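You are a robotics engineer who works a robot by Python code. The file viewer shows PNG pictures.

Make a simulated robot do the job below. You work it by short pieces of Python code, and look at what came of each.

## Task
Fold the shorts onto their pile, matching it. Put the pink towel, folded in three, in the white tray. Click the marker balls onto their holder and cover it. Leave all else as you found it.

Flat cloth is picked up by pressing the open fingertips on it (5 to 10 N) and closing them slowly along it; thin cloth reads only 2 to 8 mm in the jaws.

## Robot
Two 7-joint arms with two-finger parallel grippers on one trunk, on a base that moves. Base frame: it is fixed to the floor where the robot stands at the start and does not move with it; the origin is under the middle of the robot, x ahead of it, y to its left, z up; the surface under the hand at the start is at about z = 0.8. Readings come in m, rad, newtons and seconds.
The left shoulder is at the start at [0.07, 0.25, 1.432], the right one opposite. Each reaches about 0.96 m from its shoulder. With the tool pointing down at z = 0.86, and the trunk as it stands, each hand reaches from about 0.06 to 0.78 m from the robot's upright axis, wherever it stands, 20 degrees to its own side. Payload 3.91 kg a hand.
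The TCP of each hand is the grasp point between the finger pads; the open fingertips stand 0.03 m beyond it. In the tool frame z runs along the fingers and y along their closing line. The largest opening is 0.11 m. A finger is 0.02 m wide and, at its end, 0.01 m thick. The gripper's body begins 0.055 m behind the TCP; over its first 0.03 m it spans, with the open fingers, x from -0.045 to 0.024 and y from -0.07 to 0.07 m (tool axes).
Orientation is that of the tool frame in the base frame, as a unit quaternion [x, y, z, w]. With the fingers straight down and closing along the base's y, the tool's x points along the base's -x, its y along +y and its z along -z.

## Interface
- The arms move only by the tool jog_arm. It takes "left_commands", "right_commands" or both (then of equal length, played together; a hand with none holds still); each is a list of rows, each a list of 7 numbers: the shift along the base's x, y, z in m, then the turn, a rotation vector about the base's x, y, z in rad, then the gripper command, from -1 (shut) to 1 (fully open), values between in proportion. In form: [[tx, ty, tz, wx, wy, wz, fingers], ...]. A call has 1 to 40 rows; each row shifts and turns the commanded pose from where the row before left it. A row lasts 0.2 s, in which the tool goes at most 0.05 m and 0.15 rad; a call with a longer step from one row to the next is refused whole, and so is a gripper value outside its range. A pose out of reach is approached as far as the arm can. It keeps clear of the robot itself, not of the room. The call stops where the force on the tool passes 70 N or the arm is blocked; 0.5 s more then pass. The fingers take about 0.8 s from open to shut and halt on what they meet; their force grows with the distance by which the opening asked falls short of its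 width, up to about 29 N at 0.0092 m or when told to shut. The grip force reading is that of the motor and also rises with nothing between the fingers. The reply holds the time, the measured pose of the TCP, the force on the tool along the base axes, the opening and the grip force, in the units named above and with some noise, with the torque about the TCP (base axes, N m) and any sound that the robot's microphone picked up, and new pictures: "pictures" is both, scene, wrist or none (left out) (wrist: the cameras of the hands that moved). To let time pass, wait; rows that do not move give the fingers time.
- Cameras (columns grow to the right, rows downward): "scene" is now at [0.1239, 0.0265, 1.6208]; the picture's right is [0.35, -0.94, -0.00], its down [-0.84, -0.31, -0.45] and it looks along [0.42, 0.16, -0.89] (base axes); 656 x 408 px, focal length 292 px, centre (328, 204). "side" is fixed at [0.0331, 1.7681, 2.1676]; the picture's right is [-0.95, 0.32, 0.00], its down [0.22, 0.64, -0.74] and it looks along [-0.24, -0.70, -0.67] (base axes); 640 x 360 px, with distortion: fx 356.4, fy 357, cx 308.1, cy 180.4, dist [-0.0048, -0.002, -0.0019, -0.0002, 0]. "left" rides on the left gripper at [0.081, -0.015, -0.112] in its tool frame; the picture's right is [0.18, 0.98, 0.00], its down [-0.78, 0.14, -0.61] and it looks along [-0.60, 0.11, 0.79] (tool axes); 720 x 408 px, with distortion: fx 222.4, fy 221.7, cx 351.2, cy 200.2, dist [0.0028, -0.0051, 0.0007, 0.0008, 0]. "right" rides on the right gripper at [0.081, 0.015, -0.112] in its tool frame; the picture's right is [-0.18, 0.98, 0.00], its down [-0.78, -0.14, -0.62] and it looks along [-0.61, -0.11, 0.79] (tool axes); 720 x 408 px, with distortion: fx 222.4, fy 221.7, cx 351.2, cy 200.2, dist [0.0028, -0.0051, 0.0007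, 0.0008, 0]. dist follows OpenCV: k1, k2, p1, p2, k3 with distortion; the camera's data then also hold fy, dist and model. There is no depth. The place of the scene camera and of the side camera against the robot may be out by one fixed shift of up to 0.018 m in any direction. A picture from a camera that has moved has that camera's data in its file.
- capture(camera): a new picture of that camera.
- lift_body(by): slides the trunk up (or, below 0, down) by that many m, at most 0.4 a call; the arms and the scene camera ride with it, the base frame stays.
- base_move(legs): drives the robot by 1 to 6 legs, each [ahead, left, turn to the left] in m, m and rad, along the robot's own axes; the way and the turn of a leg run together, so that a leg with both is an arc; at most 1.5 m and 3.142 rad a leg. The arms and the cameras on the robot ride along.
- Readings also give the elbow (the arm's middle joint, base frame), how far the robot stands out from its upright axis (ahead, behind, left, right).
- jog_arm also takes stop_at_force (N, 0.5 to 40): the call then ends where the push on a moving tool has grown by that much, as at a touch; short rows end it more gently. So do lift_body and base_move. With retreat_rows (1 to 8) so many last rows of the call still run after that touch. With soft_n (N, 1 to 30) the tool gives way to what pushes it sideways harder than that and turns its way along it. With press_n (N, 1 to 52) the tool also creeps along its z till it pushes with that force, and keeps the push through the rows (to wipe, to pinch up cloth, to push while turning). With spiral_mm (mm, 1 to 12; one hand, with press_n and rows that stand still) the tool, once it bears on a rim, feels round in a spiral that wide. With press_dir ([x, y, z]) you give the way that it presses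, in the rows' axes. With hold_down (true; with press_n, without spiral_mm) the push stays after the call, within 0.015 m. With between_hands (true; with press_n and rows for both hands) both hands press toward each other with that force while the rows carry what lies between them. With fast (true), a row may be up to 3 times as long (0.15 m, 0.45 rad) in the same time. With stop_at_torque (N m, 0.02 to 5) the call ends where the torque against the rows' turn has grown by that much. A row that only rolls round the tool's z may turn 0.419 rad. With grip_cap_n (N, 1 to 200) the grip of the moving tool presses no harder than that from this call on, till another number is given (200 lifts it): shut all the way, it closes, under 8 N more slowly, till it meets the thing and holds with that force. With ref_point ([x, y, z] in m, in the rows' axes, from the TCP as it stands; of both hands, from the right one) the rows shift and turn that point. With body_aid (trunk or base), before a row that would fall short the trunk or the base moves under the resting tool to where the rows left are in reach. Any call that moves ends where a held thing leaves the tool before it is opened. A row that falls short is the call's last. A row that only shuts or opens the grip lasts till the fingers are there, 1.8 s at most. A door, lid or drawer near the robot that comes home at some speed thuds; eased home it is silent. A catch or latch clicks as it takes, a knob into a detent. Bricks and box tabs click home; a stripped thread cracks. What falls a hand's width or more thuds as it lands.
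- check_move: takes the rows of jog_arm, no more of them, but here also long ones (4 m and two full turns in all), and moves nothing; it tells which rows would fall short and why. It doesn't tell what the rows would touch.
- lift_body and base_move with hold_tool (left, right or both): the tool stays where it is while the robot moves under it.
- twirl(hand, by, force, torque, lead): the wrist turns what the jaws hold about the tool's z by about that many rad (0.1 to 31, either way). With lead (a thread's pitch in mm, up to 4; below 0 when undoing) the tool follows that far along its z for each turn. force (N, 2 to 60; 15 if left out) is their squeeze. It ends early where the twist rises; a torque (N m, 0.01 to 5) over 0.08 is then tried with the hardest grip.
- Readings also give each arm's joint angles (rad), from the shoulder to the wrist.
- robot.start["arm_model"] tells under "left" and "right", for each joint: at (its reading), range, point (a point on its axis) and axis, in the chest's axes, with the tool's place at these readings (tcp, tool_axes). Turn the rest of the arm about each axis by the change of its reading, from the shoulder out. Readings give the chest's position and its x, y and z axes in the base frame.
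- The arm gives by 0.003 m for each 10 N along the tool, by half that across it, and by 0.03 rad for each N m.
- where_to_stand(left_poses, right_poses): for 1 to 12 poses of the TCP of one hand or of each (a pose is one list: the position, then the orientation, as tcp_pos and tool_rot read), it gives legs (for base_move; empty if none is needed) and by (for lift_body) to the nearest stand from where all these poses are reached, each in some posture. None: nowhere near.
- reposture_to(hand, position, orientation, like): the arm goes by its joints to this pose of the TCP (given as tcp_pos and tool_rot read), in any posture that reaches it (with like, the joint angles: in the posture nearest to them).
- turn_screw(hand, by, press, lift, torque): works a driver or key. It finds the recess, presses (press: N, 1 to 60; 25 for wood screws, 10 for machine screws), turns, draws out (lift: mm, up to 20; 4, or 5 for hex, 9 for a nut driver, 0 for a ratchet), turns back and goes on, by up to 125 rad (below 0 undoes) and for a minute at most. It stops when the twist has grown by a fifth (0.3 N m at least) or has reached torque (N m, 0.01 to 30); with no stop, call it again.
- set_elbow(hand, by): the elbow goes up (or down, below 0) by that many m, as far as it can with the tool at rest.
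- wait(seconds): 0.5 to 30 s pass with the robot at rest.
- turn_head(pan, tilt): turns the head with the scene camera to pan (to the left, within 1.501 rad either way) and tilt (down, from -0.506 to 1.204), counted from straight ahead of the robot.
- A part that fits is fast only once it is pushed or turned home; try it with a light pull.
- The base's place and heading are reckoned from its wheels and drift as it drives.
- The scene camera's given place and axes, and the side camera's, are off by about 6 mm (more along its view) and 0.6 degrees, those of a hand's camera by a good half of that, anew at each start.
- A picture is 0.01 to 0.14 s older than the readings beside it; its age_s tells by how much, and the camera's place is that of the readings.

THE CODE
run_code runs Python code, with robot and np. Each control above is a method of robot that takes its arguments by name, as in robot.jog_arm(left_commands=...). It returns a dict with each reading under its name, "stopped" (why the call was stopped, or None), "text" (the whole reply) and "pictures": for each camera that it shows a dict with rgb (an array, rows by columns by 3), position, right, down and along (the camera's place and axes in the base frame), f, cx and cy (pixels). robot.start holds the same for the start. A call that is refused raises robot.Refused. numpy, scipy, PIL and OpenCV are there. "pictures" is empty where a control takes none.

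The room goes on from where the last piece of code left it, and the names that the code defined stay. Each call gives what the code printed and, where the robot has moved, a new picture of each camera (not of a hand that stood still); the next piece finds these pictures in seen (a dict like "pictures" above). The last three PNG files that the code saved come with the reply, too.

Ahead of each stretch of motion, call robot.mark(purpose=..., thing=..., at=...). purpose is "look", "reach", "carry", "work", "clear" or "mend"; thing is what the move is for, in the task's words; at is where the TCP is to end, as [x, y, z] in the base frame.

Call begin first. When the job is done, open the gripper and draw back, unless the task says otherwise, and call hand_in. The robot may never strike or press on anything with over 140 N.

Request:
begin()

```text
The code runs in /workdir/runs/start0.
clock: 0.0
left_tcp_pos: [0.527, 0.2053, 1.0441]
left_tool_rot: [0.0, 1.0, 0.0, -0.001]
left_contact_force: [0.0, 0.0, 0.0]
left_torque: [0.0, 0.0, 0.0]
left_finger_gap: 0.11
left_grip_force: 0.1
left_joint angles: [0.632, 0.632, -0.855, 1.85, 0.887, -1.777, 0.871]
left_elbow: [0.277, 0.4738, 1.172]
right_tcp_pos: [0.471, -0.1652, 1.0011]
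right_tool_rot: [0.002, 1.0, 0.002, -0.003]
right_contact_force: [0.0, 0.0, 0.0]
right_torque: [0.0, 0.0, 0.0]
right_finger_gap: 0.11
right_grip_force: 0.0
right_joint angles: [0.232, 0.281, -0.473, 1.93, 0.393, -1.988, 0.593]
right_elbow: [0.177, -0.3519, 1.0601]
trunk travel left (down, up): [-0.867, 0.073]
robot x, y, heading: [-0.0017, 0.0004, -0.002]
stands out: [0.58, 0.29, 0.56, 0.43]
chest position: [0.0045, 0.0005, 1.4317]
chest axes: [[1.0, 0.0, -0.0031], [0.0, 1.0, -0.0004], [0.0031, 0.0004, 1.0]]
head pan, tilt: [0.36, 1.105]
at 0 s; pictures: scene, right, left, side
```

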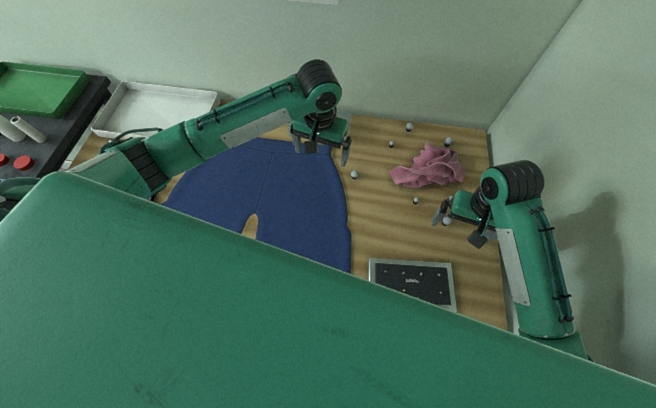

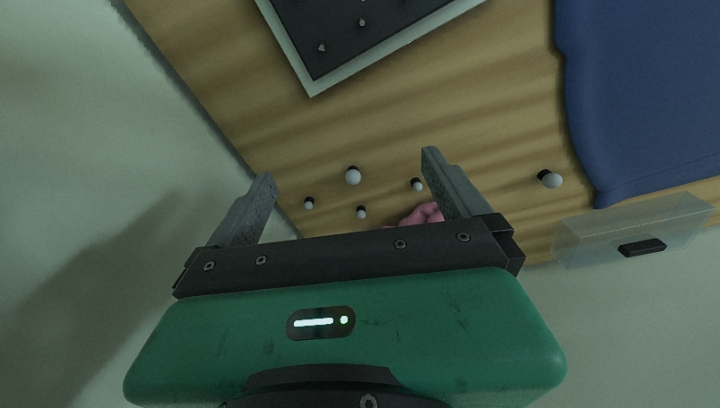

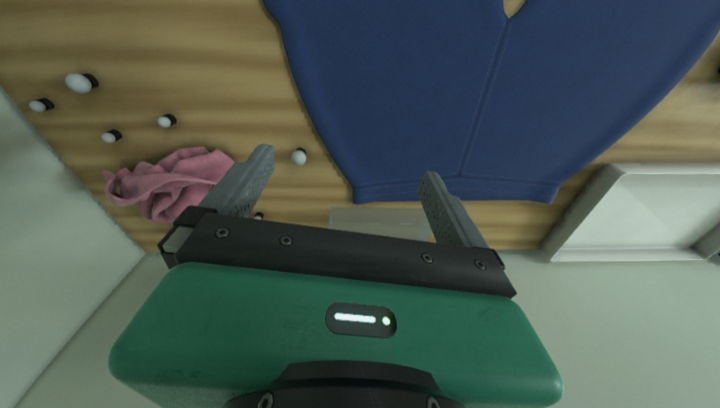

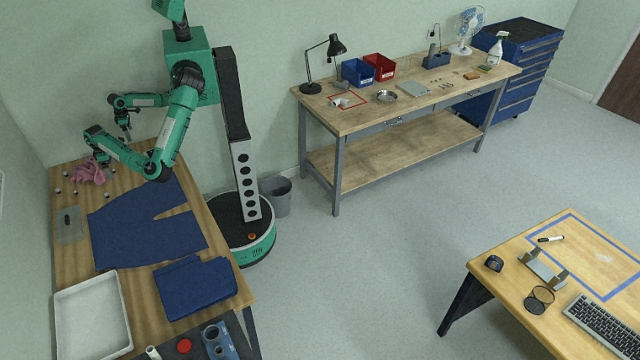

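```python
import numpy as np, cv2, os
from PIL import Image
print(os.getcwd())
st=robot.start
print(st.keys())
for k,v in st['pictures'].items():
    print(k,{kk:(vv if kk!='rgb' else vv.shape) for kk,vv in v.items()})
print(st['arm_model'])
def save(img,name,scale=2,crop=None):
    if crop is not None:
        x0,y0,x1,y1=crop; img=img[y0:y1,x0:x1]
    im=cv2.resize(img,None,fx=scale,fy=scale,interpolation=cv2.INTER_CUBIC)
    Image.fromarray(im).save(name)
P=st['pictures']
save(P['side']['rgb'],'a.png',4,(20,110,300,360))
save(P['scene']['rgb'],'b.png',4,(300,80,560,340))
save(P['scene']['rgb'],'c.png',4,(0,40,360,280))
```

```text
/workdir/runs/start0
dict_keys(['stopped', 'text', 'clock', 'left_tcp_pos', 'left_tool_rot', 'left_contact_force', 'left_torque', 'left_finger_gap', 'left_grip_force', 'left_joint angles', 'left_elbow', 'right_tcp_pos', 'right_tool_rot', 'right_contact_force', 'right_torque', 'right_finger_gap', 'right_grip_force', 'right_joint angles', 'right_elbow', 'trunk travel left (down, up)', 'robot x, y, heading', 'stands out', 'chest position', 'chest axes', 'head pan, tilt', 'pictures', 'arm_model'])
scene {'position': array([0.1239, 0.0265, 1.6208]), 'right': array([ 3.514e-01, -9.362e-01, -7.000e-04]), 'down': array([-0.8375, -0.314 , -0.4472]), 'along': array([ 0.4184,  0.1578, -0.8945]), 'f': 292.1, 'cx': 328.0, 'cy': 204.0, 'age_s': 0.044, 'rgb': (408, 656, 3)}
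right {'position': array([ 0.3907, -0.1504,  1.1141]), 'right': array([0.1811, 0.9835, 0.0021]), 'down': array([ 0.7792, -0.1446,  0.6099]), 'along': array([ 0.6001, -0.1089, -0.7925]), 'f': 222.4, 'cx': 351.2, 'cy': 200.2, 'fy': 221.7, 'dist': array([ 0.0028, -0.0051,  0.0007,  0.0008,  0.    ]), 'model': 'radial', 'age_s': 0.051, 'rgb': (408, 720, 3)}
left {'position': array([0.4471, 0.1909, 1.1565]), 'right': array([-1.786e-01,  9.839e-01,  1.000e-04]), 'down': array([0.7772, 0.141 , 0.6133]), 'along': array([ 0.6034,  0.1096, -0.7898]), 'f': 222.4, 'cx': 351.2, 'cy': 200.2, 'fy': 221.7, 'dist': array([ 0.0028, -0.0051,  0.0007,  0.0008,  0.    ]), 'model': 'radial', 'age_s': 0.033, 'rgb': (408, 720, 3)}
side {'position': array([0.0331, 1.7681, 2.1676]), 'right': array([-0.9463,  0.3232,  0.    ]), 'down': array([ 0.2172,  0.6359, -0.7406]), 'along': array([-0.2393, -0.7008, -0.672 ]), 'f': 356.4, 'cx': 308.1, 'cy': 180.4, 'fy': 357.0, 'dist': array([-0.0048, -0.002 , -0.0019, -0.0002,  0.    ]), 'model': 'radial', 'age_s': 0.051, 'rgb': (360, 640, 3)}
{'left': {'at': [0.63251, 0.63129, -0.85608, 1.84918, 0.88663, -1.77762, 0.87057], 'range': [[-1.15192, 2.96706], [-0.40143, 2.56563], [-2.56563, 2.56563], [0.03491, 2.51327], [-2.86234, 2.86234], [-2.00713, 2.00713], [-3.00197, 3.00197]], 'point': [[0.0655, 0.1738, 0.0006], [0.0655, 0.2494, 0.0006], [0.123, 0.3203, -0.0773], [0.2731, 0.4734, -0.2585], [0.3612, 0.3928, -0.2463], [0.5197, 0.2044, -0.194], [0.5199, 0.2044, -0.249]], 'axis': [[0.0, -1.0, -0.0004], [0.8047, -0.0002, 0.5937], [-0.4793, -0.5904, 0.6494], [-0.3781, -0.5288, -0.7599], [-0.6298, 0.7485, -0.2076], [-0.7648, -0.6443, -0.0029], [-0.0037, -0.0001, 1.0]], 'slides': [False, False, False, False, False, False, False], 'tcp': [0.5204, 0.2045, -0.384], 'tool_axes':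 [[-1.0, 0.0001, -0.0037], [0.0001, 1.0, 0.0001], [0.0037, 0.0001, -1.0]]}, 'right': {'at': [0.23265, 0.281, -0.47368, 1.92964, 0.39218, -1.9888, 0.59411], 'range': [[-1.15192, 2.96706], [-0.40143, 2.56563], [-2.56563, 2.56563], [0.03491, 2.51327], [-2.86234, 2.86234], [-2.00713, 2.00713], [-3.00197, 3.00197]], 'point': [[0.0655, -0.175, 0.0005], [0.0655, -0.2506, 0.0004], [0.0925, -0.2838, -0.1117], [0.1732, -0.3526, -0.3716], [0.2735, -0.2946, -0.3402], [0.4645, -0.1669, -0.2376], [0.4645, -0.1667, -0.2926]], 'axis': [[0.0, -1.0, -0.0004], [-0.9723, 0.0001, -0.2336], [0.2244, -0.277, -0.9343], [0.3859, -0.8551, 0.3462], [0.759, 0.5076, 0.4078], [0.5571, -0.8305, -0.0031], [0.0, 0.0037, -1.0]], 'slides': [False, False, False, False, False, False, False], 'tcp': [0.4645, -0.1662, -0.4276], 'tool_axes': [[-1.0, 0.0033, 0.0], [0.0033, 1.0, 0.0037], [0.0, 0.0037, -1.0]]}}
at 0 s; pictures: a.png, b.png, c.png
```

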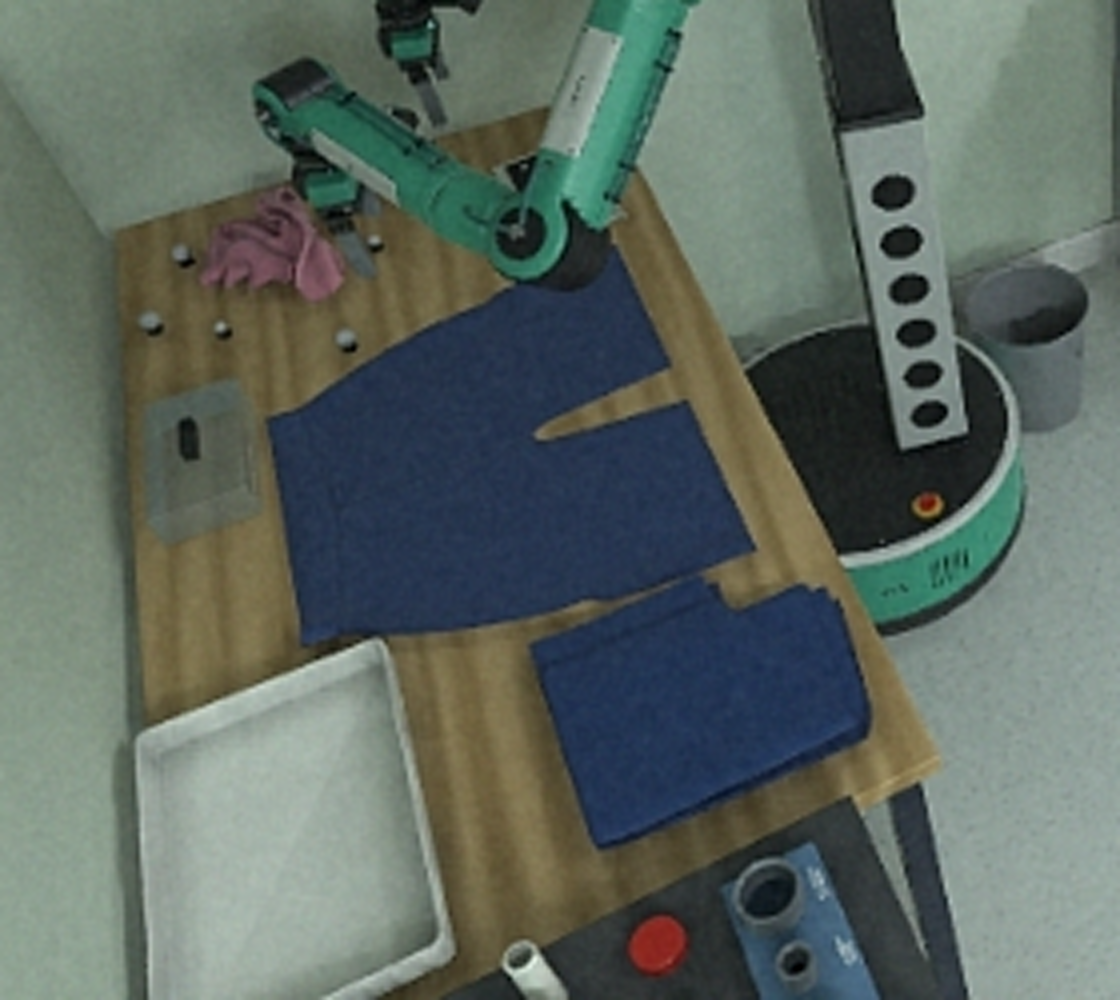

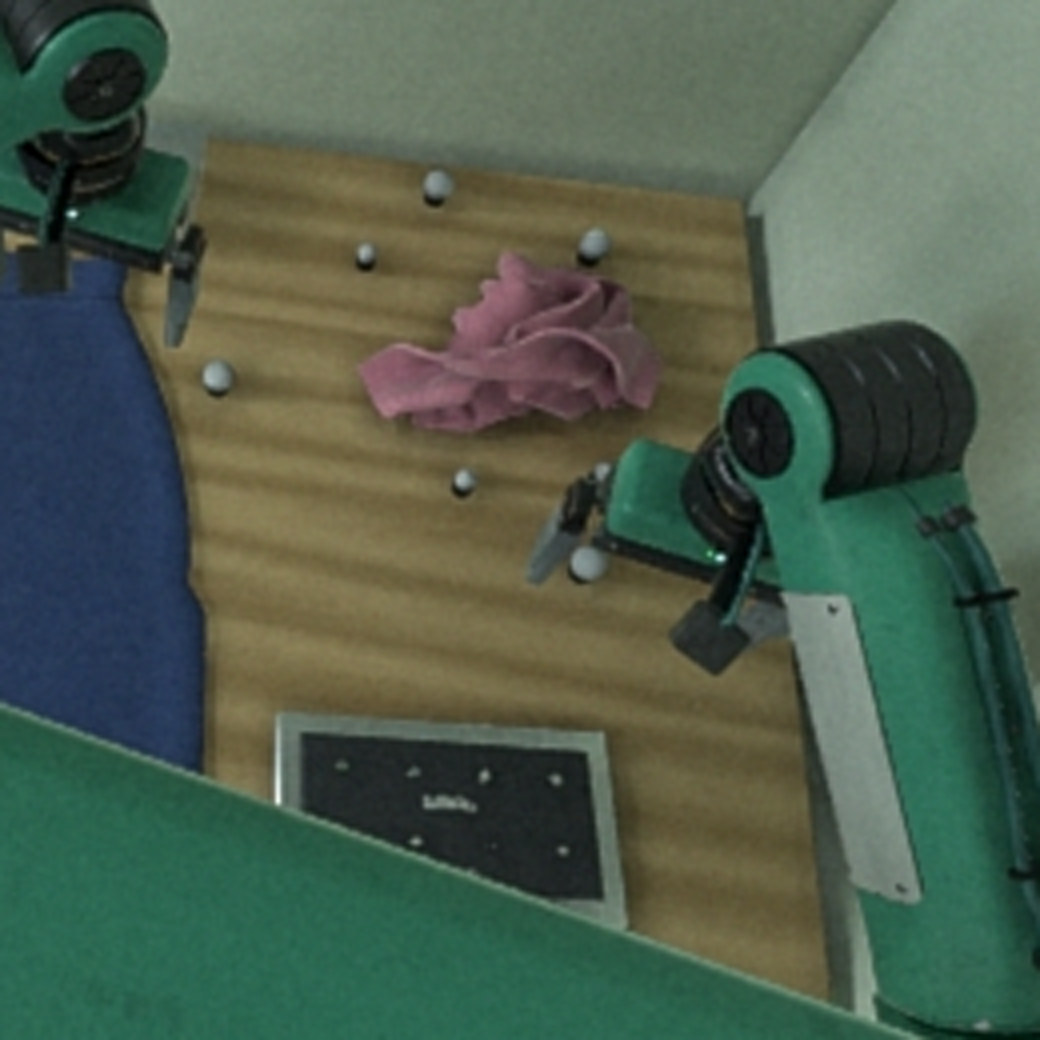

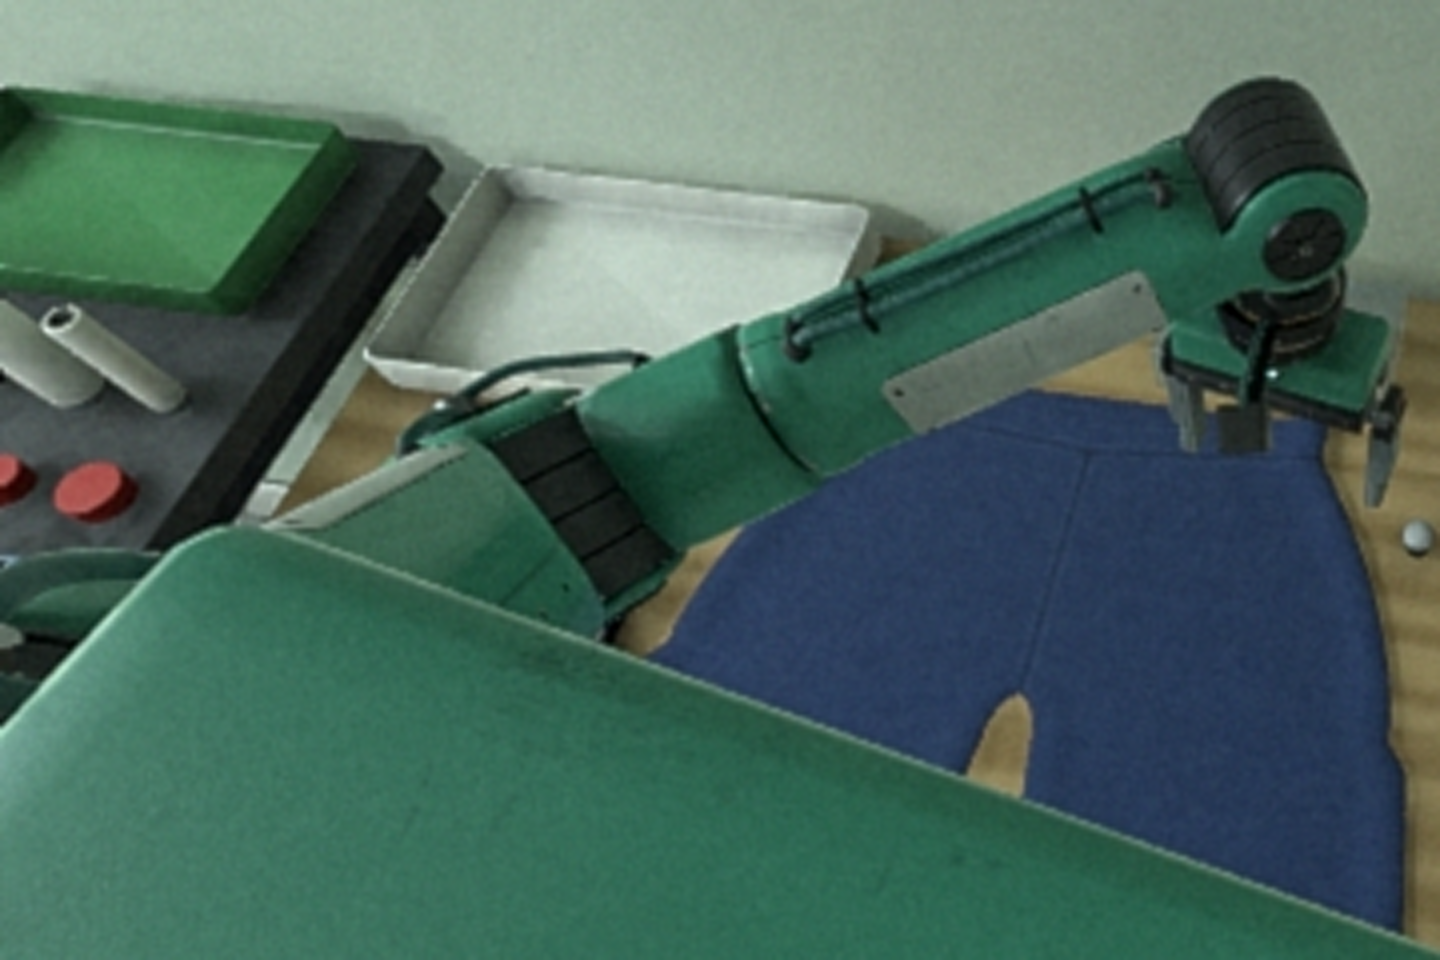

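```python
from scipy.spatial.transform import Rotation as R
def cam_R(c): return np.array([c['right'],c['down'],c['along']],float)
def cam_K(c): return np.array([[c['f'],0,c['cx']],[0,c.get('fy',c['f']),c['cy']],[0,0,1.]])
def cam_D(c): 
    d=c.get('dist',None)
    return np.zeros(5) if d is None else np.array(d,float)
def proj(c,p):
    p=np.atleast_2d(np.array(p,float)); q=(p-c['position'])@cam_R(c).T
    x=q[:,0]/q[:,2]; y=q[:,1]/q[:,2]; k1,k2,p1,p2,k3=cam_D(c); r2=x*x+y*y
    g=1+k1*r2+k2*r2**2+k3*r2**3
    xd=x*g+2*p1*x*y+p2*(r2+2*x*x); yd=y*g+p1*(r2+2*y*y)+2*p2*x*y
    uv=np.stack([c['f']*xd+c['cx'],c.get('fy',c['f'])*yd+c['cy']],1)
    uv[(q[:,2]<=0.01)|(r2>6)]=-1e4
    return uv
def ray(c,u,v):
    n=cv2.undistortPoints(np.array([[[u,v]]],float),cam_K(c),cam_D(c))[0,0]
    d=np.array([n[0],n[1],1.])@cam_R(c); return d/np.linalg.norm(d)
def bp(c,u,v,z=0.8):
    d=ray(c,u,v); p=np.array(c['position']); return p+d*(z-p[2])/d[2]
def tri(obs):
    A=np.zeros((3,3));b=np.zeros(3)
    for c,u,v in obs:
        d=ray(c,u,v);M=np.eye(3)-np.outer(d,d);A+=M;b+=M@c['position']
    p=np.linalg.solve(A,b)
    return p,[np.round(proj(c,p)[0]-[u,v],1).tolist() for c,u,v in obs]
def cap(name,n=6):
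    ims=[]
    for i in range(n):
        r=robot.capture(camera=name); c=r['pictures'][name]; ims.append(c['rgb'].astype(float))
    c=dict(c); c['rgb']=np.clip(np.mean(ims,0)+.5,0,255).astype(np.uint8); return c
def ortho(c,xr,yr,z=0.8,res=0.001,grid=0.05,gain=1.0,gamma=1.0):
    # picture up = +x, picture left = +y
    xs=np.arange(xr[1],xr[0],-res); ys=np.arange(yr[1],yr[0],-res)
    Y,X=np.meshgrid(ys,xs); p=np.stack([X.ravel(),Y.ravel(),np.full(X.size,z)],1)
    uv=proj(c,p).astype(np.float32)
    im=cv2.remap(c['rgb'],uv[:,0].reshape(X.shape),uv[:,1].reshape(X.shape),cv2.INTER_CUBIC)
    im=np.clip(255*((im/255.)*gain)**gamma,0,255).astype(np.uint8)
    if grid:
        ov=im.copy()
        for x in np.arange(np.ceil(xr[0]/grid)*grid,xr[1],grid):
            r=int(round((xr[1]-x)/res)); cv2.line(ov,(0,r),(im.shape[1],r),(255,255,0),1)
        for y in np.arange(np.ceil(yr[0]/grid)*grid,yr[1],grid):
            q=int(round((yr[1]-y)/res)); cv2.line(ov,(q,0),(q,im.shape[0]),(255,255,0),1)
        im=cv2.addWeighted(ov,0.25,im,0.75,0)
        for x in np.arange(np.ceil(xr[0]/grid)*grid,xr[1],grid):
            r=int(round((xr[1]-x)/res)); cv2.putText(im,'%.2f'%x,(2,r-2),0,0.4,(255,255,255),1)
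        for y in np.arange(np.ceil(yr[0]/grid)*grid,yr[1],grid):
            q=int(round((yr[1]-y)/res)); cv2.putText(im,'%.2f'%y,(q+2,12),0,0.4,(255,255,255),1)
    return im
def sv(im,name): Image.fromarray(im).save(name)
C0={k:cap(k,8) for k in ['scene','side','left','right']}
sv(ortho(C0['side'],(0.1,1.0),(-0.45,1.2),gamma=0.7),'a.png')
sv(ortho(C0['scene'],(0.1,1.0),(-0.45,1.2),gamma=0.7),'b.png')
sv(ortho(C0['left'],(0.1,1.0),(-0.45,1.2),gamma=0.7),'c.png')
```

```text
at 0 s; pictures: a.png, b.png, c.png
```

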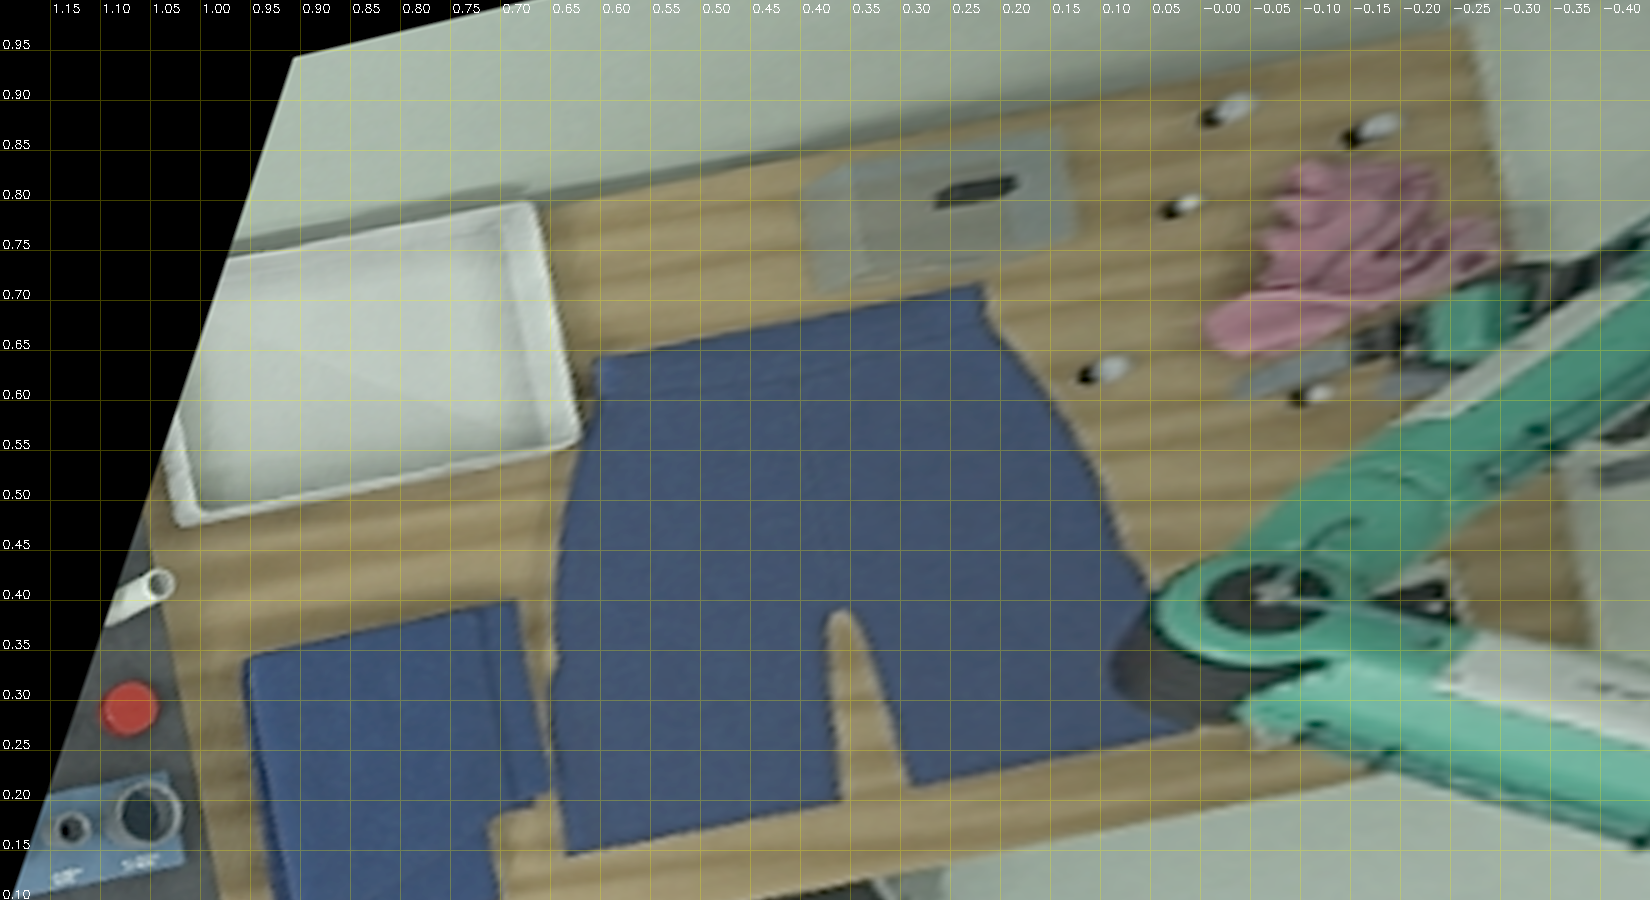

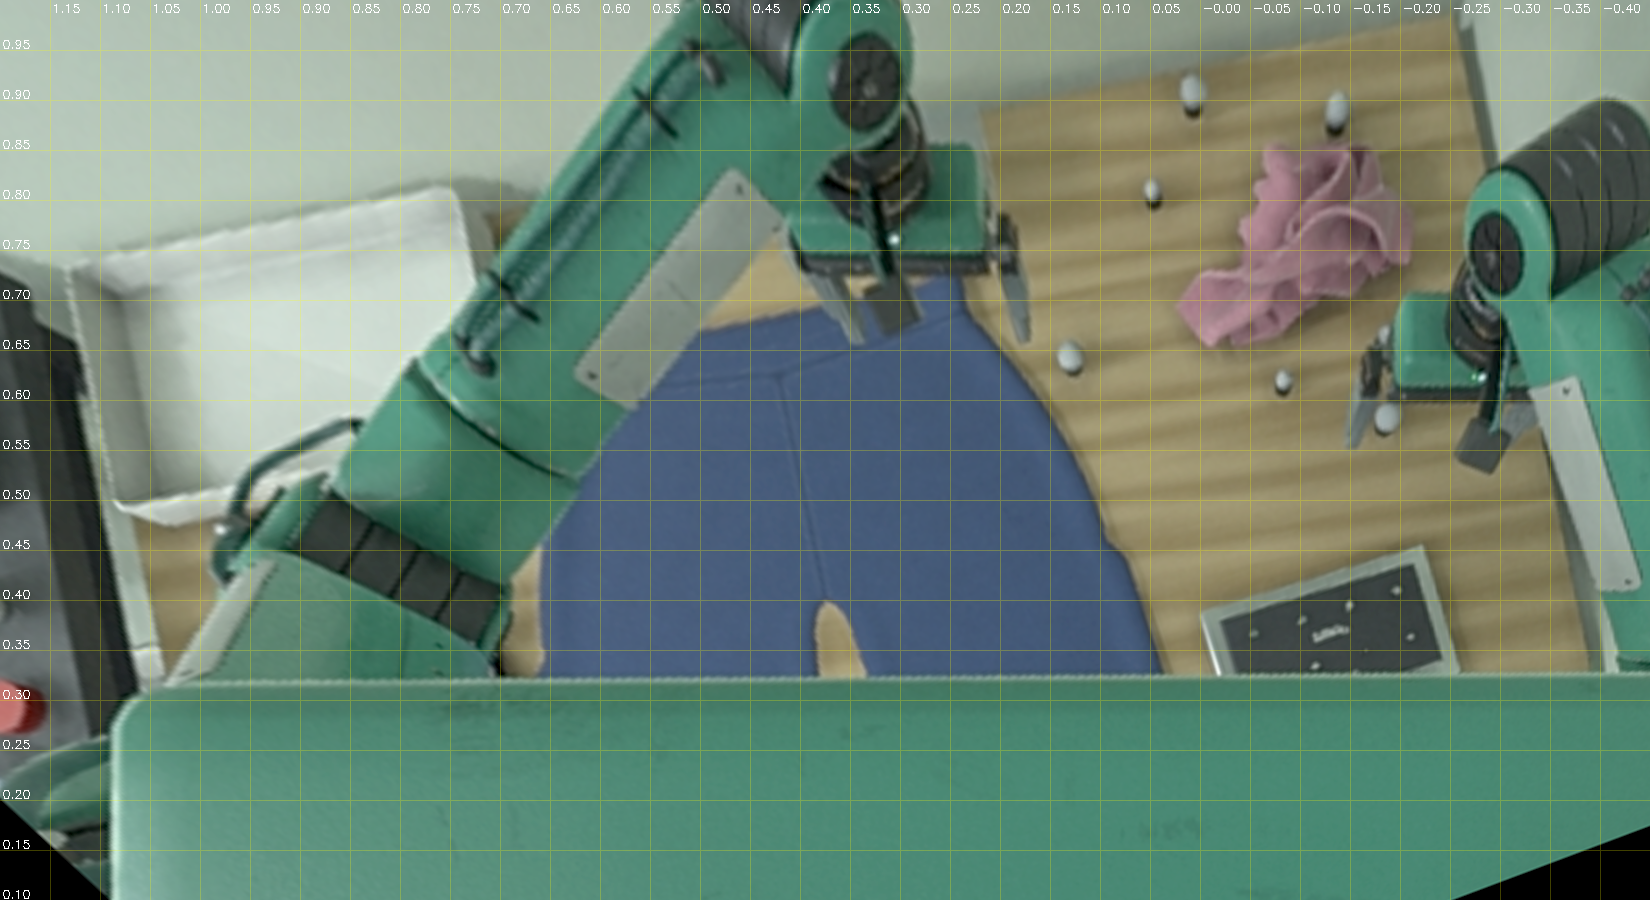

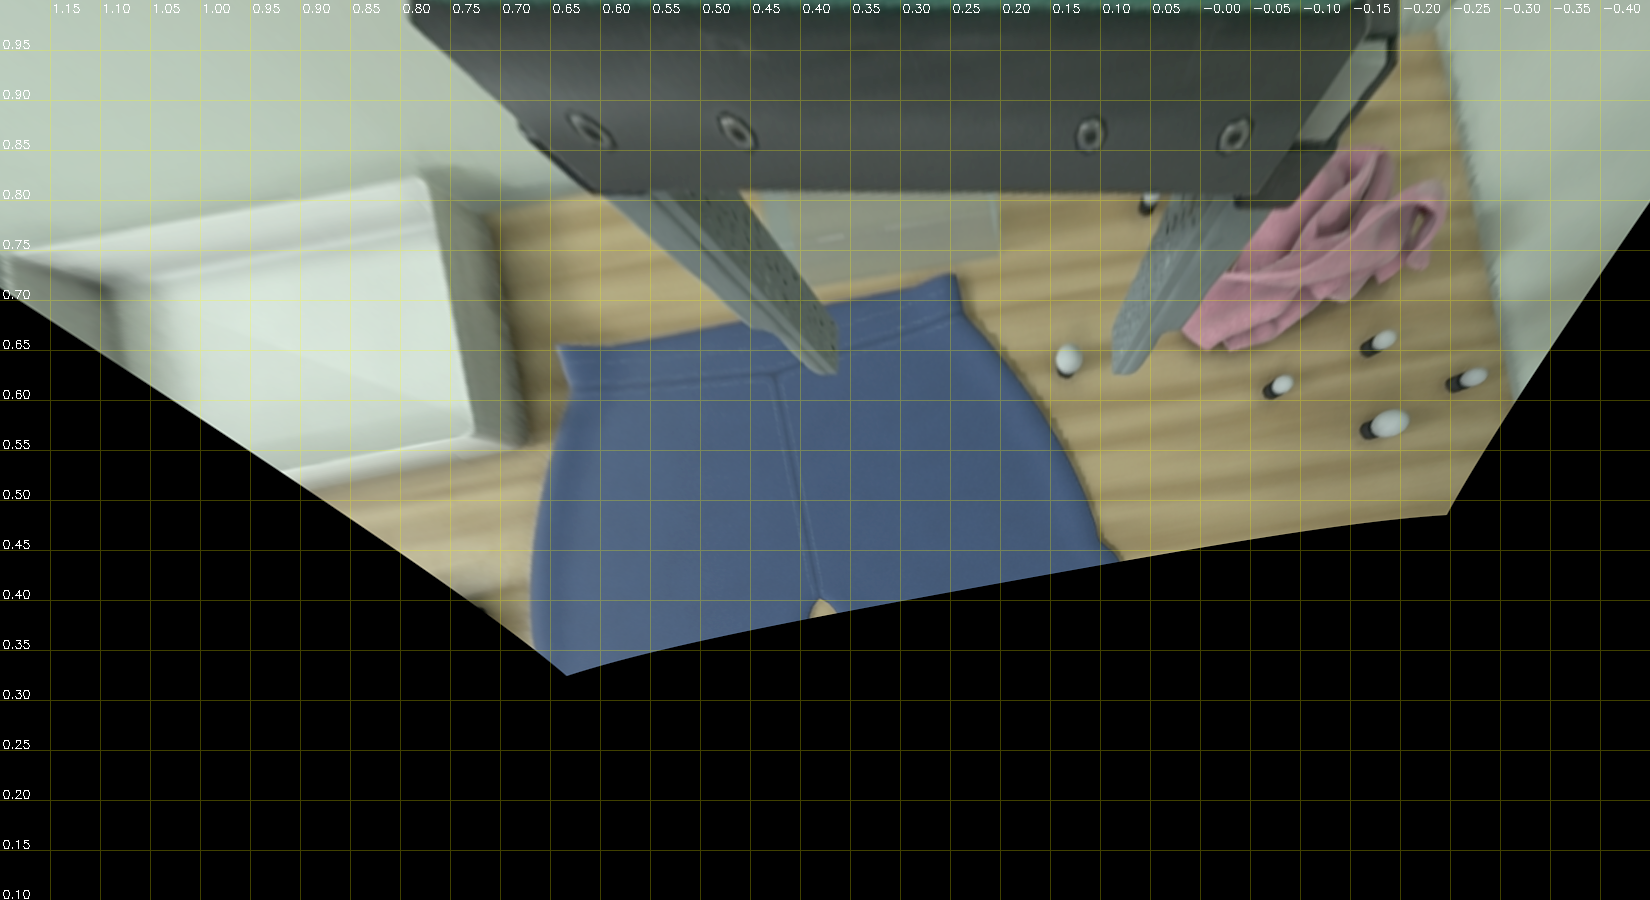

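```python
TH=np.radians(10.7)
def uv2xy(u,v): return np.array([u*np.cos(TH)-v*np.sin(TH),u*np.sin(TH)+v*np.cos(TH)])
def xy2uv(x,y): return np.array([x*np.cos(TH)+y*np.sin(TH),-x*np.sin(TH)+y*np.cos(TH)])
def T(u,v,z): return np.array([*uv2xy(u,v),z])
def toT(p): return np.array([*xy2uv(p[0],p[1]),p[2]])
def orthoT(c,xr,yr,z=0.8,res=0.001,grid=0.05,gain=1.0,gamma=1.0,alpha=0.2):
    xs=np.arange(xr[1],xr[0],-res); ys=np.arange(yr[1],yr[0],-res)
    Y,X=np.meshgrid(ys,xs); xy=uv2xy(X.ravel(),Y.ravel()); p=np.stack([xy[0],xy[1],np.full(X.size,z)],1)
    uv=proj(c,p).astype(np.float32)
    im=cv2.remap(c['rgb'],uv[:,0].reshape(X.shape),uv[:,1].reshape(X.shape),cv2.INTER_CUBIC)
    im=np.clip(255*((im/255.)*gain)**gamma,0,255).astype(np.uint8)
    if grid:
        ov=im.copy()
        for x in np.arange(np.ceil(xr[0]/grid)*grid,xr[1],grid):
            r=int(round((xr[1]-x)/res)); cv2.line(ov,(0,r),(im.shape[1],r),(255,255,0),1)
        for y in np.arange(np.ceil(yr[0]/grid)*grid,yr[1],grid):
            q=int(round((yr[1]-y)/res)); cv2.line(ov,(q,0),(q,im.shape[0]),(255,255,0),1)
        im=cv2.addWeighted(ov,alpha,im,1-alpha,0)
        for x in np.arange(np.ceil(xr[0]/grid)*grid,xr[1],grid):
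            r=int(round((xr[1]-x)/res)); cv2.putText(im,'%.2f'%x,(2,r-2),0,0.4,(255,255,255),1)
        for y in np.arange(np.ceil(yr[0]/grid)*grid,yr[1],grid):
            q=int(round((yr[1]-y)/res)); cv2.putText(im,'%.2f'%y,(q+2,12),0,0.4,(255,255,255),1)
    return im
S0=cap('side',30)
sv(orthoT(S0,(0.1,0.95),(-0.5,1.05),gamma=0.7),'a.png')
im=S0['rgb'][240:335,140:255].astype(float)
im=np.clip(im*2.6,0,255).astype(np.uint8)
save(im,'b.png',10)
sv(orthoT(C0['right'],(0.1,0.95),(-0.5,0.5),gamma=0.7),'c.png')
```

```text
at 0 s; pictures: a.png, b.png, c.png
```

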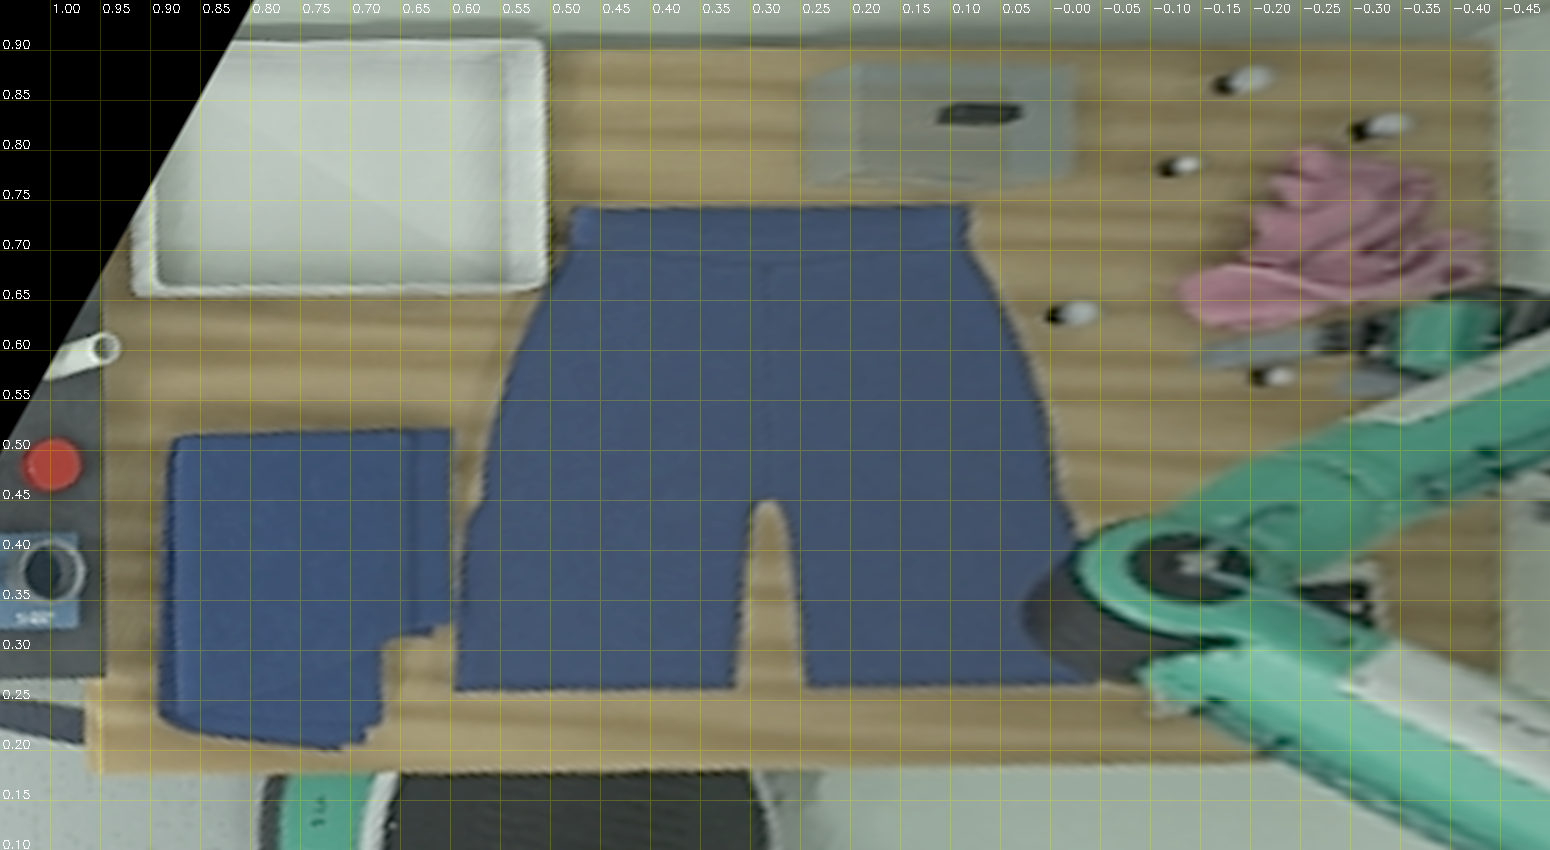

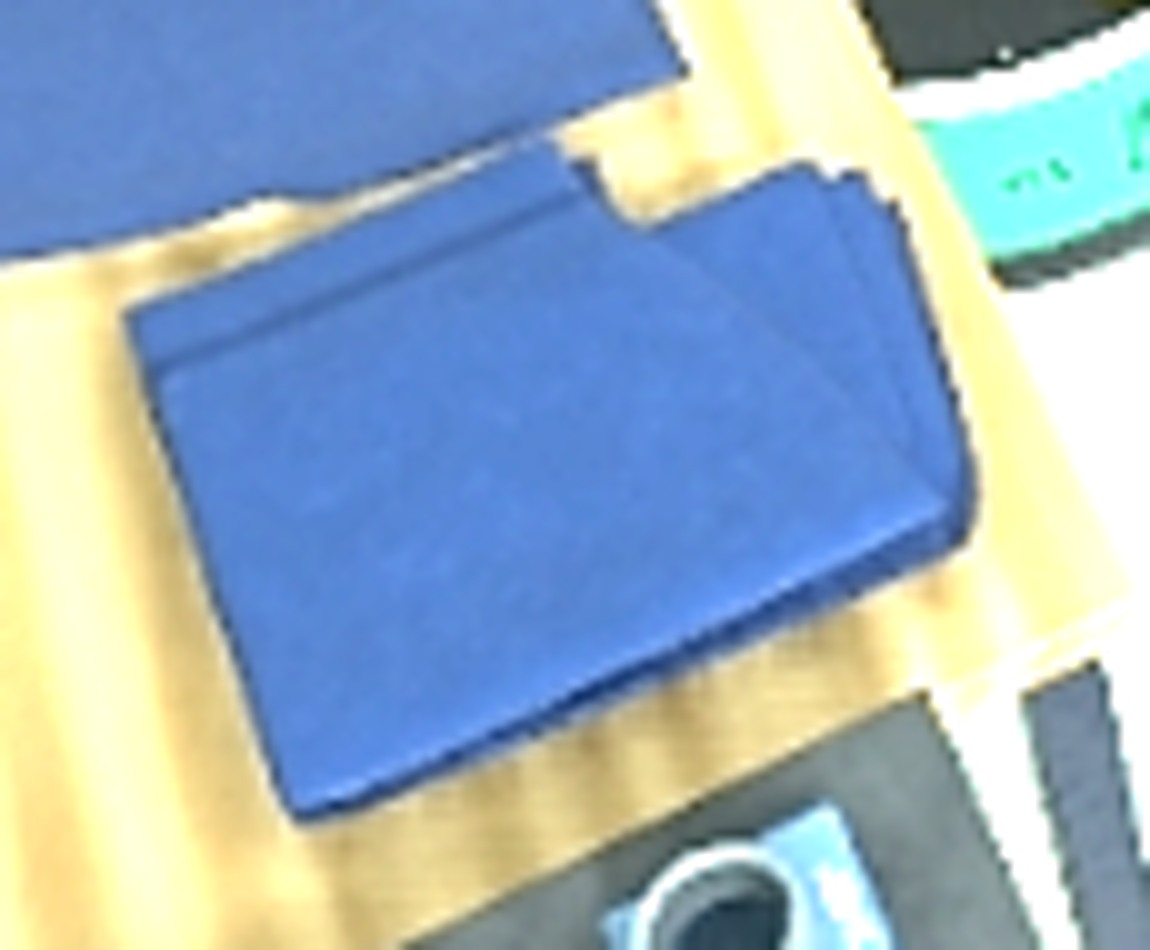

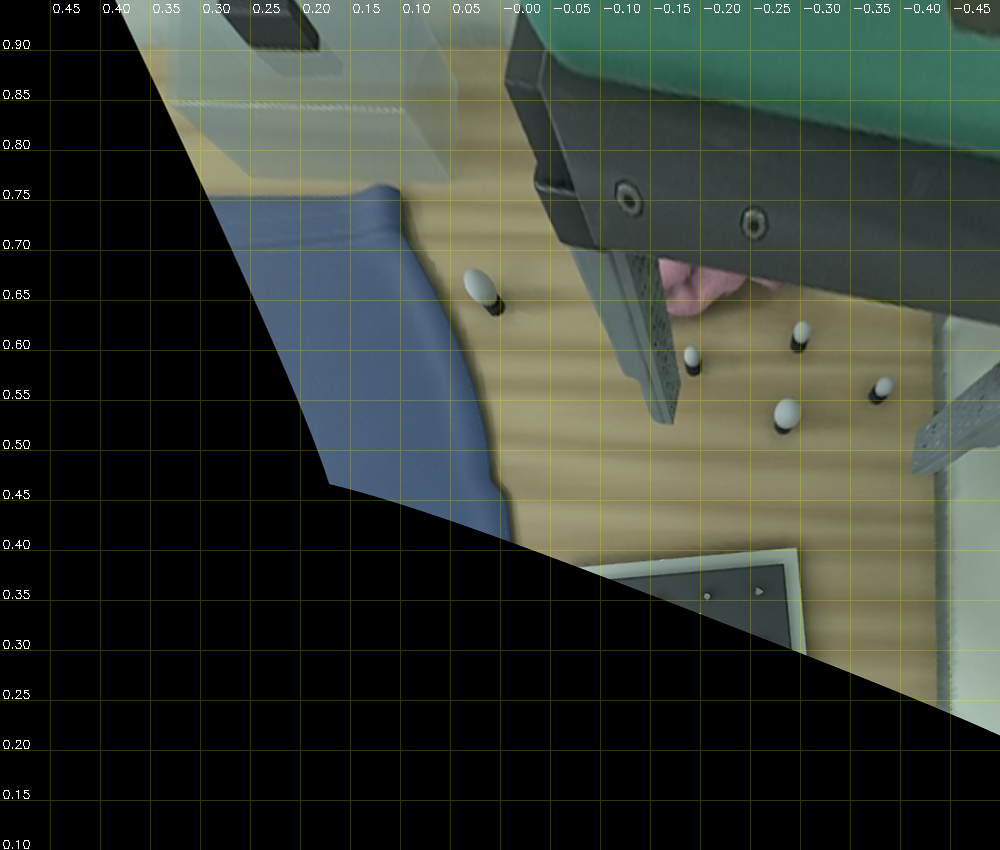

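```python
AM=st['arm_model']
def rotv(a,t):
    a=np.array(a,float);a=a/np.linalg.norm(a);K=np.array([[0,-a[2],a[1]],[a[2],0,-a[0]],[-a[1],a[0],0]])
    return np.eye(3)+np.sin(t)*K+(1-np.cos(t))*K@K
def fk(h,q):
    m=AM[h];Rm=np.eye(3);t=np.zeros(3);pts=[];axs=[]
    for i in range(7):
        p=np.array(m['point'][i]);a=np.array(m['axis'][i])
        pts.append(Rm@p+t);axs.append(Rm@a)
        Ri=rotv(a,q[i]-m['at'][i]);ti=p-Ri@p
        t=Rm@ti+t;Rm=Rm@Ri
    return Rm@np.array(m['tcp'])+t,Rm@np.array(m['tool_axes']).T,np.array(pts),np.array(axs)
def ik(h,p,Rt,q0,it=60):
    q=np.array(q0,float);lo,hi=np.array(AM[h]['range']).T
    for k in range(it):
        tp,Rc,pts,axs=fk(h,q)
        e=np.r_[p-tp,0.3*R.from_matrix(Rt@Rc.T).as_rotvec()]
        if np.linalg.norm(e)<3e-4: break
        J=np.r_[np.cross(axs,tp-pts).T,0.3*axs.T]
        dq=J.T@np.linalg.solve(J@J.T+1e-4*np.eye(6),e)
        act=((q+dq<lo+.03)&(dq<0))|((q+dq>hi-.03)&(dq>0))
        if act.any():
            J[:,act]=0;dq=J.T@np.linalg.solve(J@J.T+1e-4*np.eye(6),e)
        dq*=min(1,0.4/(np.abs(dq).max()+1e-9));q=np.clip(q+dq,lo+.02,hi-.02)
    return q,np.linalg.norm(e)
Rdown=np.diag([-1.,1,-1])
def Rz(a): return rotv([0,0,1],a)
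Uax=np.array([np.cos(TH),np.sin(TH),0]);Vax=np.array([-np.sin(TH),np.cos(TH),0]);Zax=np.array([0,0,1.])
def RT(yaw=0,tu=0,tv=0):
    # degrees; yaw about z from table-aligned, then tilt about table u and v axes
    return rotv(Vax,np.radians(tv))@rotv(Uax,np.radians(tu))@Rz(TH+np.radians(yaw))@Rdown
def segd(a,b,c,d):
    s=np.linspace(0,1,12)[:,None];A=a+(b-a)*s;B=c+(d-c)*s
    return np.linalg.norm(A[:,None]-B[None],axis=2).min()
def armclear(ql,qr):
    tl,_,pl,_=fk('left',ql);tr,_,pr,_=fk('right',qr)
    L=[(pl[1],pl[3]),(pl[3],pl[5]),(pl[5],tl)];Rr=[(pr[1],pr[3]),(pr[3],pr[5]),(pr[5],tr)]
    return min(segd(*a,*b) for a in L for b in Rr)
def evalstand(su,sv_,hd,cz,LP,RP,verbose=False):
    c=T(su,sv_,cz);Rb=Rz(TH+np.radians(hd))
    ql=np.array(AM['left']['at']);qr=np.array(AM['right']['at']);worst=0;cl=9;reach=0
    for (pl,Rl),(pr,Rr) in zip(LP,RP):
        ql,e1=ik('left',Rb.T@(pl-c),Rb.T@Rl,ql);qr,e2=ik('right',Rb.T@(pr-c),Rb.T@Rr,qr)
        worst=max(worst,e1,e2);k=armclear(ql,qr);cl=min(cl,k)
        if verbose: print(np.round(ql,2),round(e1,3),np.round(qr,2),round(e2,3),round(k,3),np.round(toT(Rb@fk('left',ql)[2][3]+c),2),np.round(toT(Rb@fk('right',qr)[2][3]+c),2))
    return worst,cl
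def arc(u,vc,r,h,n=7,tilt=35,yaw=0):
    return [(T(u,vc+r*np.cos(a),0.83+h*np.sin(a)),RT(yaw,tilt*a/np.pi)) for a in np.linspace(0,np.pi,n)]
W=arc(0.735,0.297,0.185,0.16);H=arc(0.29,0.297,0.31,0.26)
for su in [0.0,0.05]:
  for sv_ in [0.25,0.3,0.35,0.4]:
    for hd in [0,-10,-20,-30]:
      for cz in [1.43,1.33]:
        w,c=evalstand(su,sv_,hd,cz,W,H)
        if w<0.01: print('Lfar',su,sv_,hd,cz,round(w,3),round(c,3))
      for cz in [1.43,1.33]:
        w,c=evalstand(su,sv_-0.1,-hd,cz,H,W)
        if w<0.01: print('Rfar',su,sv_-0.1,-hd,cz,round(w,3),round(c,3))
```

```text
at 0 s; pictures: none, as the robot has not moved
```

```python
import time
t0=time.time()
W=arc(0.735,0.297,0.185,0.16,n=5,tilt=30);H=arc(0.29,0.297,0.31,0.26,n=5,tilt=30)
out=[]
for su in [0.0,0.07]:
  for sv_ in [0.05,0.15,0.25,0.35,0.45]:
    for hd in [-30,-15,0,15,30,45]:
      for cz in [1.40,1.30]:
        w,c=evalstand(su,sv_,hd,cz,W,H); out.append((w,c,'Lfar',su,sv_,hd,cz))
        w,c=evalstand(su,sv_,hd,cz,H,W); out.append((w,c,'Rfar',su,sv_,hd,cz))
out.sort()
for o in out[:40]: print(np.round(o[:2],3),o[2:])
print(time.time()-t0)
```

```text
[0.039 0.151] ('Rfar', 0.07, 0.05, 45, 1.4)
[0.085 0.161] ('Rfar', 0.07, 0.05, 30, 1.3)
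[0.103 0.165] ('Rfar', 0.0, 0.05, 45, 1.4)
[0.103 0.212] ('Lfar', 0.07, 0.45, -30, 1.4)
[0.106 0.165] ('Lfar', 0.0, 0.45, -30, 1.3)
[0.108 0.169] ('Lfar', 0.07, 0.45, -30, 1.3)
[0.122 0.156] ('Rfar', 0.0, 0.05, 30, 1.3)
[0.151 0.198] ('Rfar', 0.07, 0.05, 30, 1.4)
[0.153 0.19 ] ('Lfar', 0.0, 0.45, -30, 1.4)
[0.172 0.133] ('Rfar', 0.07, 0.25, 45, 1.4)
[0.18 0.23] ('Rfar', 0.07, 0.15, 45, 1.3)
[0.197 0.188] ('Rfar', 0.07, 0.25, 30, 1.3)
[0.203 0.155] ('Lfar', 0.0, 0.45, -15, 1.3)
[0.206 0.233] ('Rfar', 0.0, 0.15, 45, 1.3)
[0.207 0.142] ('Rfar', 0.07, 0.15, 15, 1.3)
[0.212 0.19 ] ('Rfar', 0.0, 0.05, 30, 1.4)
[0.218 0.184] ('Lfar', 0.0, 0.45, -15, 1.4)
[0.223 0.07 ] ('Lfar', 0.0, 0.35, 0, 1.3)
[0.234 0.27 ] ('Rfar', 0.07, 0.15, 30, 1.4)
[0.234 0.283] ('Rfar', 0.07, 0.15, 30, 1.3)
[0.236 0.2  ] ('Rfar', 0.0, 0.25, 30, 1.3)
[0.239 0.071] ('Lfar', 0.0, 0.35, 0, 1.4)
[0.24  0.212] ('Lfar', 0.07, 0.45, -15, 1.4)
[0.24  0.147] ('Rfar', 0.07, 0.35, 15, 1.3)
[0.246 0.157] ('Lfar', 0.07, 0.35, -15, 1.4)
[0.248 0.186] ('Rfar', 0.07, 0.35, 0, 1.3)
[0.255 0.233] ('Rfar', 0.07, 0.25, 15, 1.3)
[0.257 0.16 ] ('Lfar', 0.07, 0.45, 0, 1.3)
[0.26  0.267] ('Rfar', 0.07, 0.25, 0, 1.3)
[0.268 0.149] ('Rfar', 0.0, 0.15, 15, 1.4)
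[0.269 0.126] ('Lfar', 0.07, 0.35, 0, 1.3)
[0.271 0.321] ('Rfar', 0.0, 0.05, 45, 1.3)
[0.275 0.168] ('Rfar', 0.0, 0.35, 15, 1.3)
[0.279 0.273] ('Rfar', 0.07, 0.05, 45, 1.3)
[0.286 0.019] ('Lfar', 0.0, 0.25, 15, 1.3)
[0.291 0.119] ('Lfar', 0.07, 0.35, -15, 1.3)
[0.292 0.191] ('Rfar', 0.0, 0.35, 0, 1.3)
[0.292 0.111] ('Rfar', 0.07, 0.45, 0, 1.4)
[0.293 0.234] ('Rfar', 0.0, 0.25, 15, 1.3)
[0.293 0.024] ('Lfar', 0.07, 0.25, 15, 1.3)
21.523895263671875
at 0 s; pictures: none, as the robot has not moved
```

```python
def quat(Rm): return R.from_matrix(Rm).as_quat()
def pl(L): return [[*map(float,p),*map(float,quat(r))] for p,r in L]
evalstand(0.0,0.3,0,1.43,W,H,True)
print()
evalstand(0.0,0.3,0,1.43,H,W,True)
for a,b in [(W,H),(H,W)]:
    r=robot.where_to_stand(left_poses=pl(a),right_poses=pl(b)); print(r['text']); print({k:v for k,v in r.items() if k!='text'})
```

```text
[ 0.94  0.01 -0.92  0.25  0.81 -1.08  0.21] 0.017 [ 0.2   0.28 -1.27  1.5   0.35 -1.99  1.83] 0.51 0.382 [0.4  0.54 1.21] [ 0.15 -0.04  1.05]
[ 0.99  0.05 -1.01  0.6   0.72 -1.42  0.49] 0.0 [ 0.66 -0.15 -1.48  1.67  0.66 -1.7   1.66] 0.0 0.1 [0.41 0.55 1.22] [0.31 0.13 1.12]
[ 1.15 -0.32 -1.05  0.19  0.63 -1.42  0.55] 0.007 [ 0.64  0.42 -1.28  2.34  0.8  -1.73  1.62] 0.0 0.197 [0.41 0.41 1.29] [ 0.29 -0.1   1.13]
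[ 1.17 -0.32 -1.87  0.19  1.41 -1.28  0.73] 0.138 [ 0.38  1.2  -1.16  2.36  0.97 -1.    1.08] 0.0 0.403 [0.41 0.41 1.28] [ 0.13 -0.32  1.28]
[ 1.03 -0.32 -1.85  0.19  1.19 -1.19  0.86] 0.219 [ 0.28  1.15 -1.32  1.78  1.41 -0.5   0.35] 0.0 0.467 [0.38 0.41 1.23] [ 0.12 -0.31  1.26]

[ 0.01  0.95 -0.94  1.93  0.56 -1.16  0.92] 0.0 [ 0.91  0.28 -1.27  0.85  0.77 -1.37  1.31] 0.464 0.5 [0.08 0.86 1.18] [ 0.38 -0.04  1.2 ]
[ 0.23  0.81 -0.96  2.38  0.59 -1.87  1.18] 0.0 [ 1.15 -0.08 -1.65  0.67  1.37 -1.07  0.87] 0.088 0.378 [0.14 0.83 1.15] [0.43 0.1  1.27]
[ 1.2   0.15 -1.76  2.13  1.25 -1.8   2.04] 0.0 [ 1.19  0.04 -1.52  0.64  1.54 -1.14  0.55] 0.0 0.205 [0.44 0.59 1.28] [0.44 0.06 1.28]
[ 0.56  0.15 -1.32  1.84  0.66 -1.99  1.53] 0.22 [ 1.09  0.26 -1.43  0.68  1.66 -1.08  0.27] 0.0 0.276 [0.28 0.59 1.1 ] [ 0.41 -0.04  1.25]
[ 0.25  0.15 -1.36  1.53  0.31 -1.99  1.67] 0.371 [ 0.94  0.18 -1.22  0.31  1.75 -1.01 -0.17] 0.029 0.348 [0.17 0.59 1.05] [ 0.39 -0.    1.2 ]
legs: None
by: None
{'stopped': None, 'legs': None, 'by': None, 'pictures': {}}
legs: None
by: None
{'stopped': None, 'legs': None, 'by': None, 'pictures': {}}
at 0 s; pictures: scene, side
```

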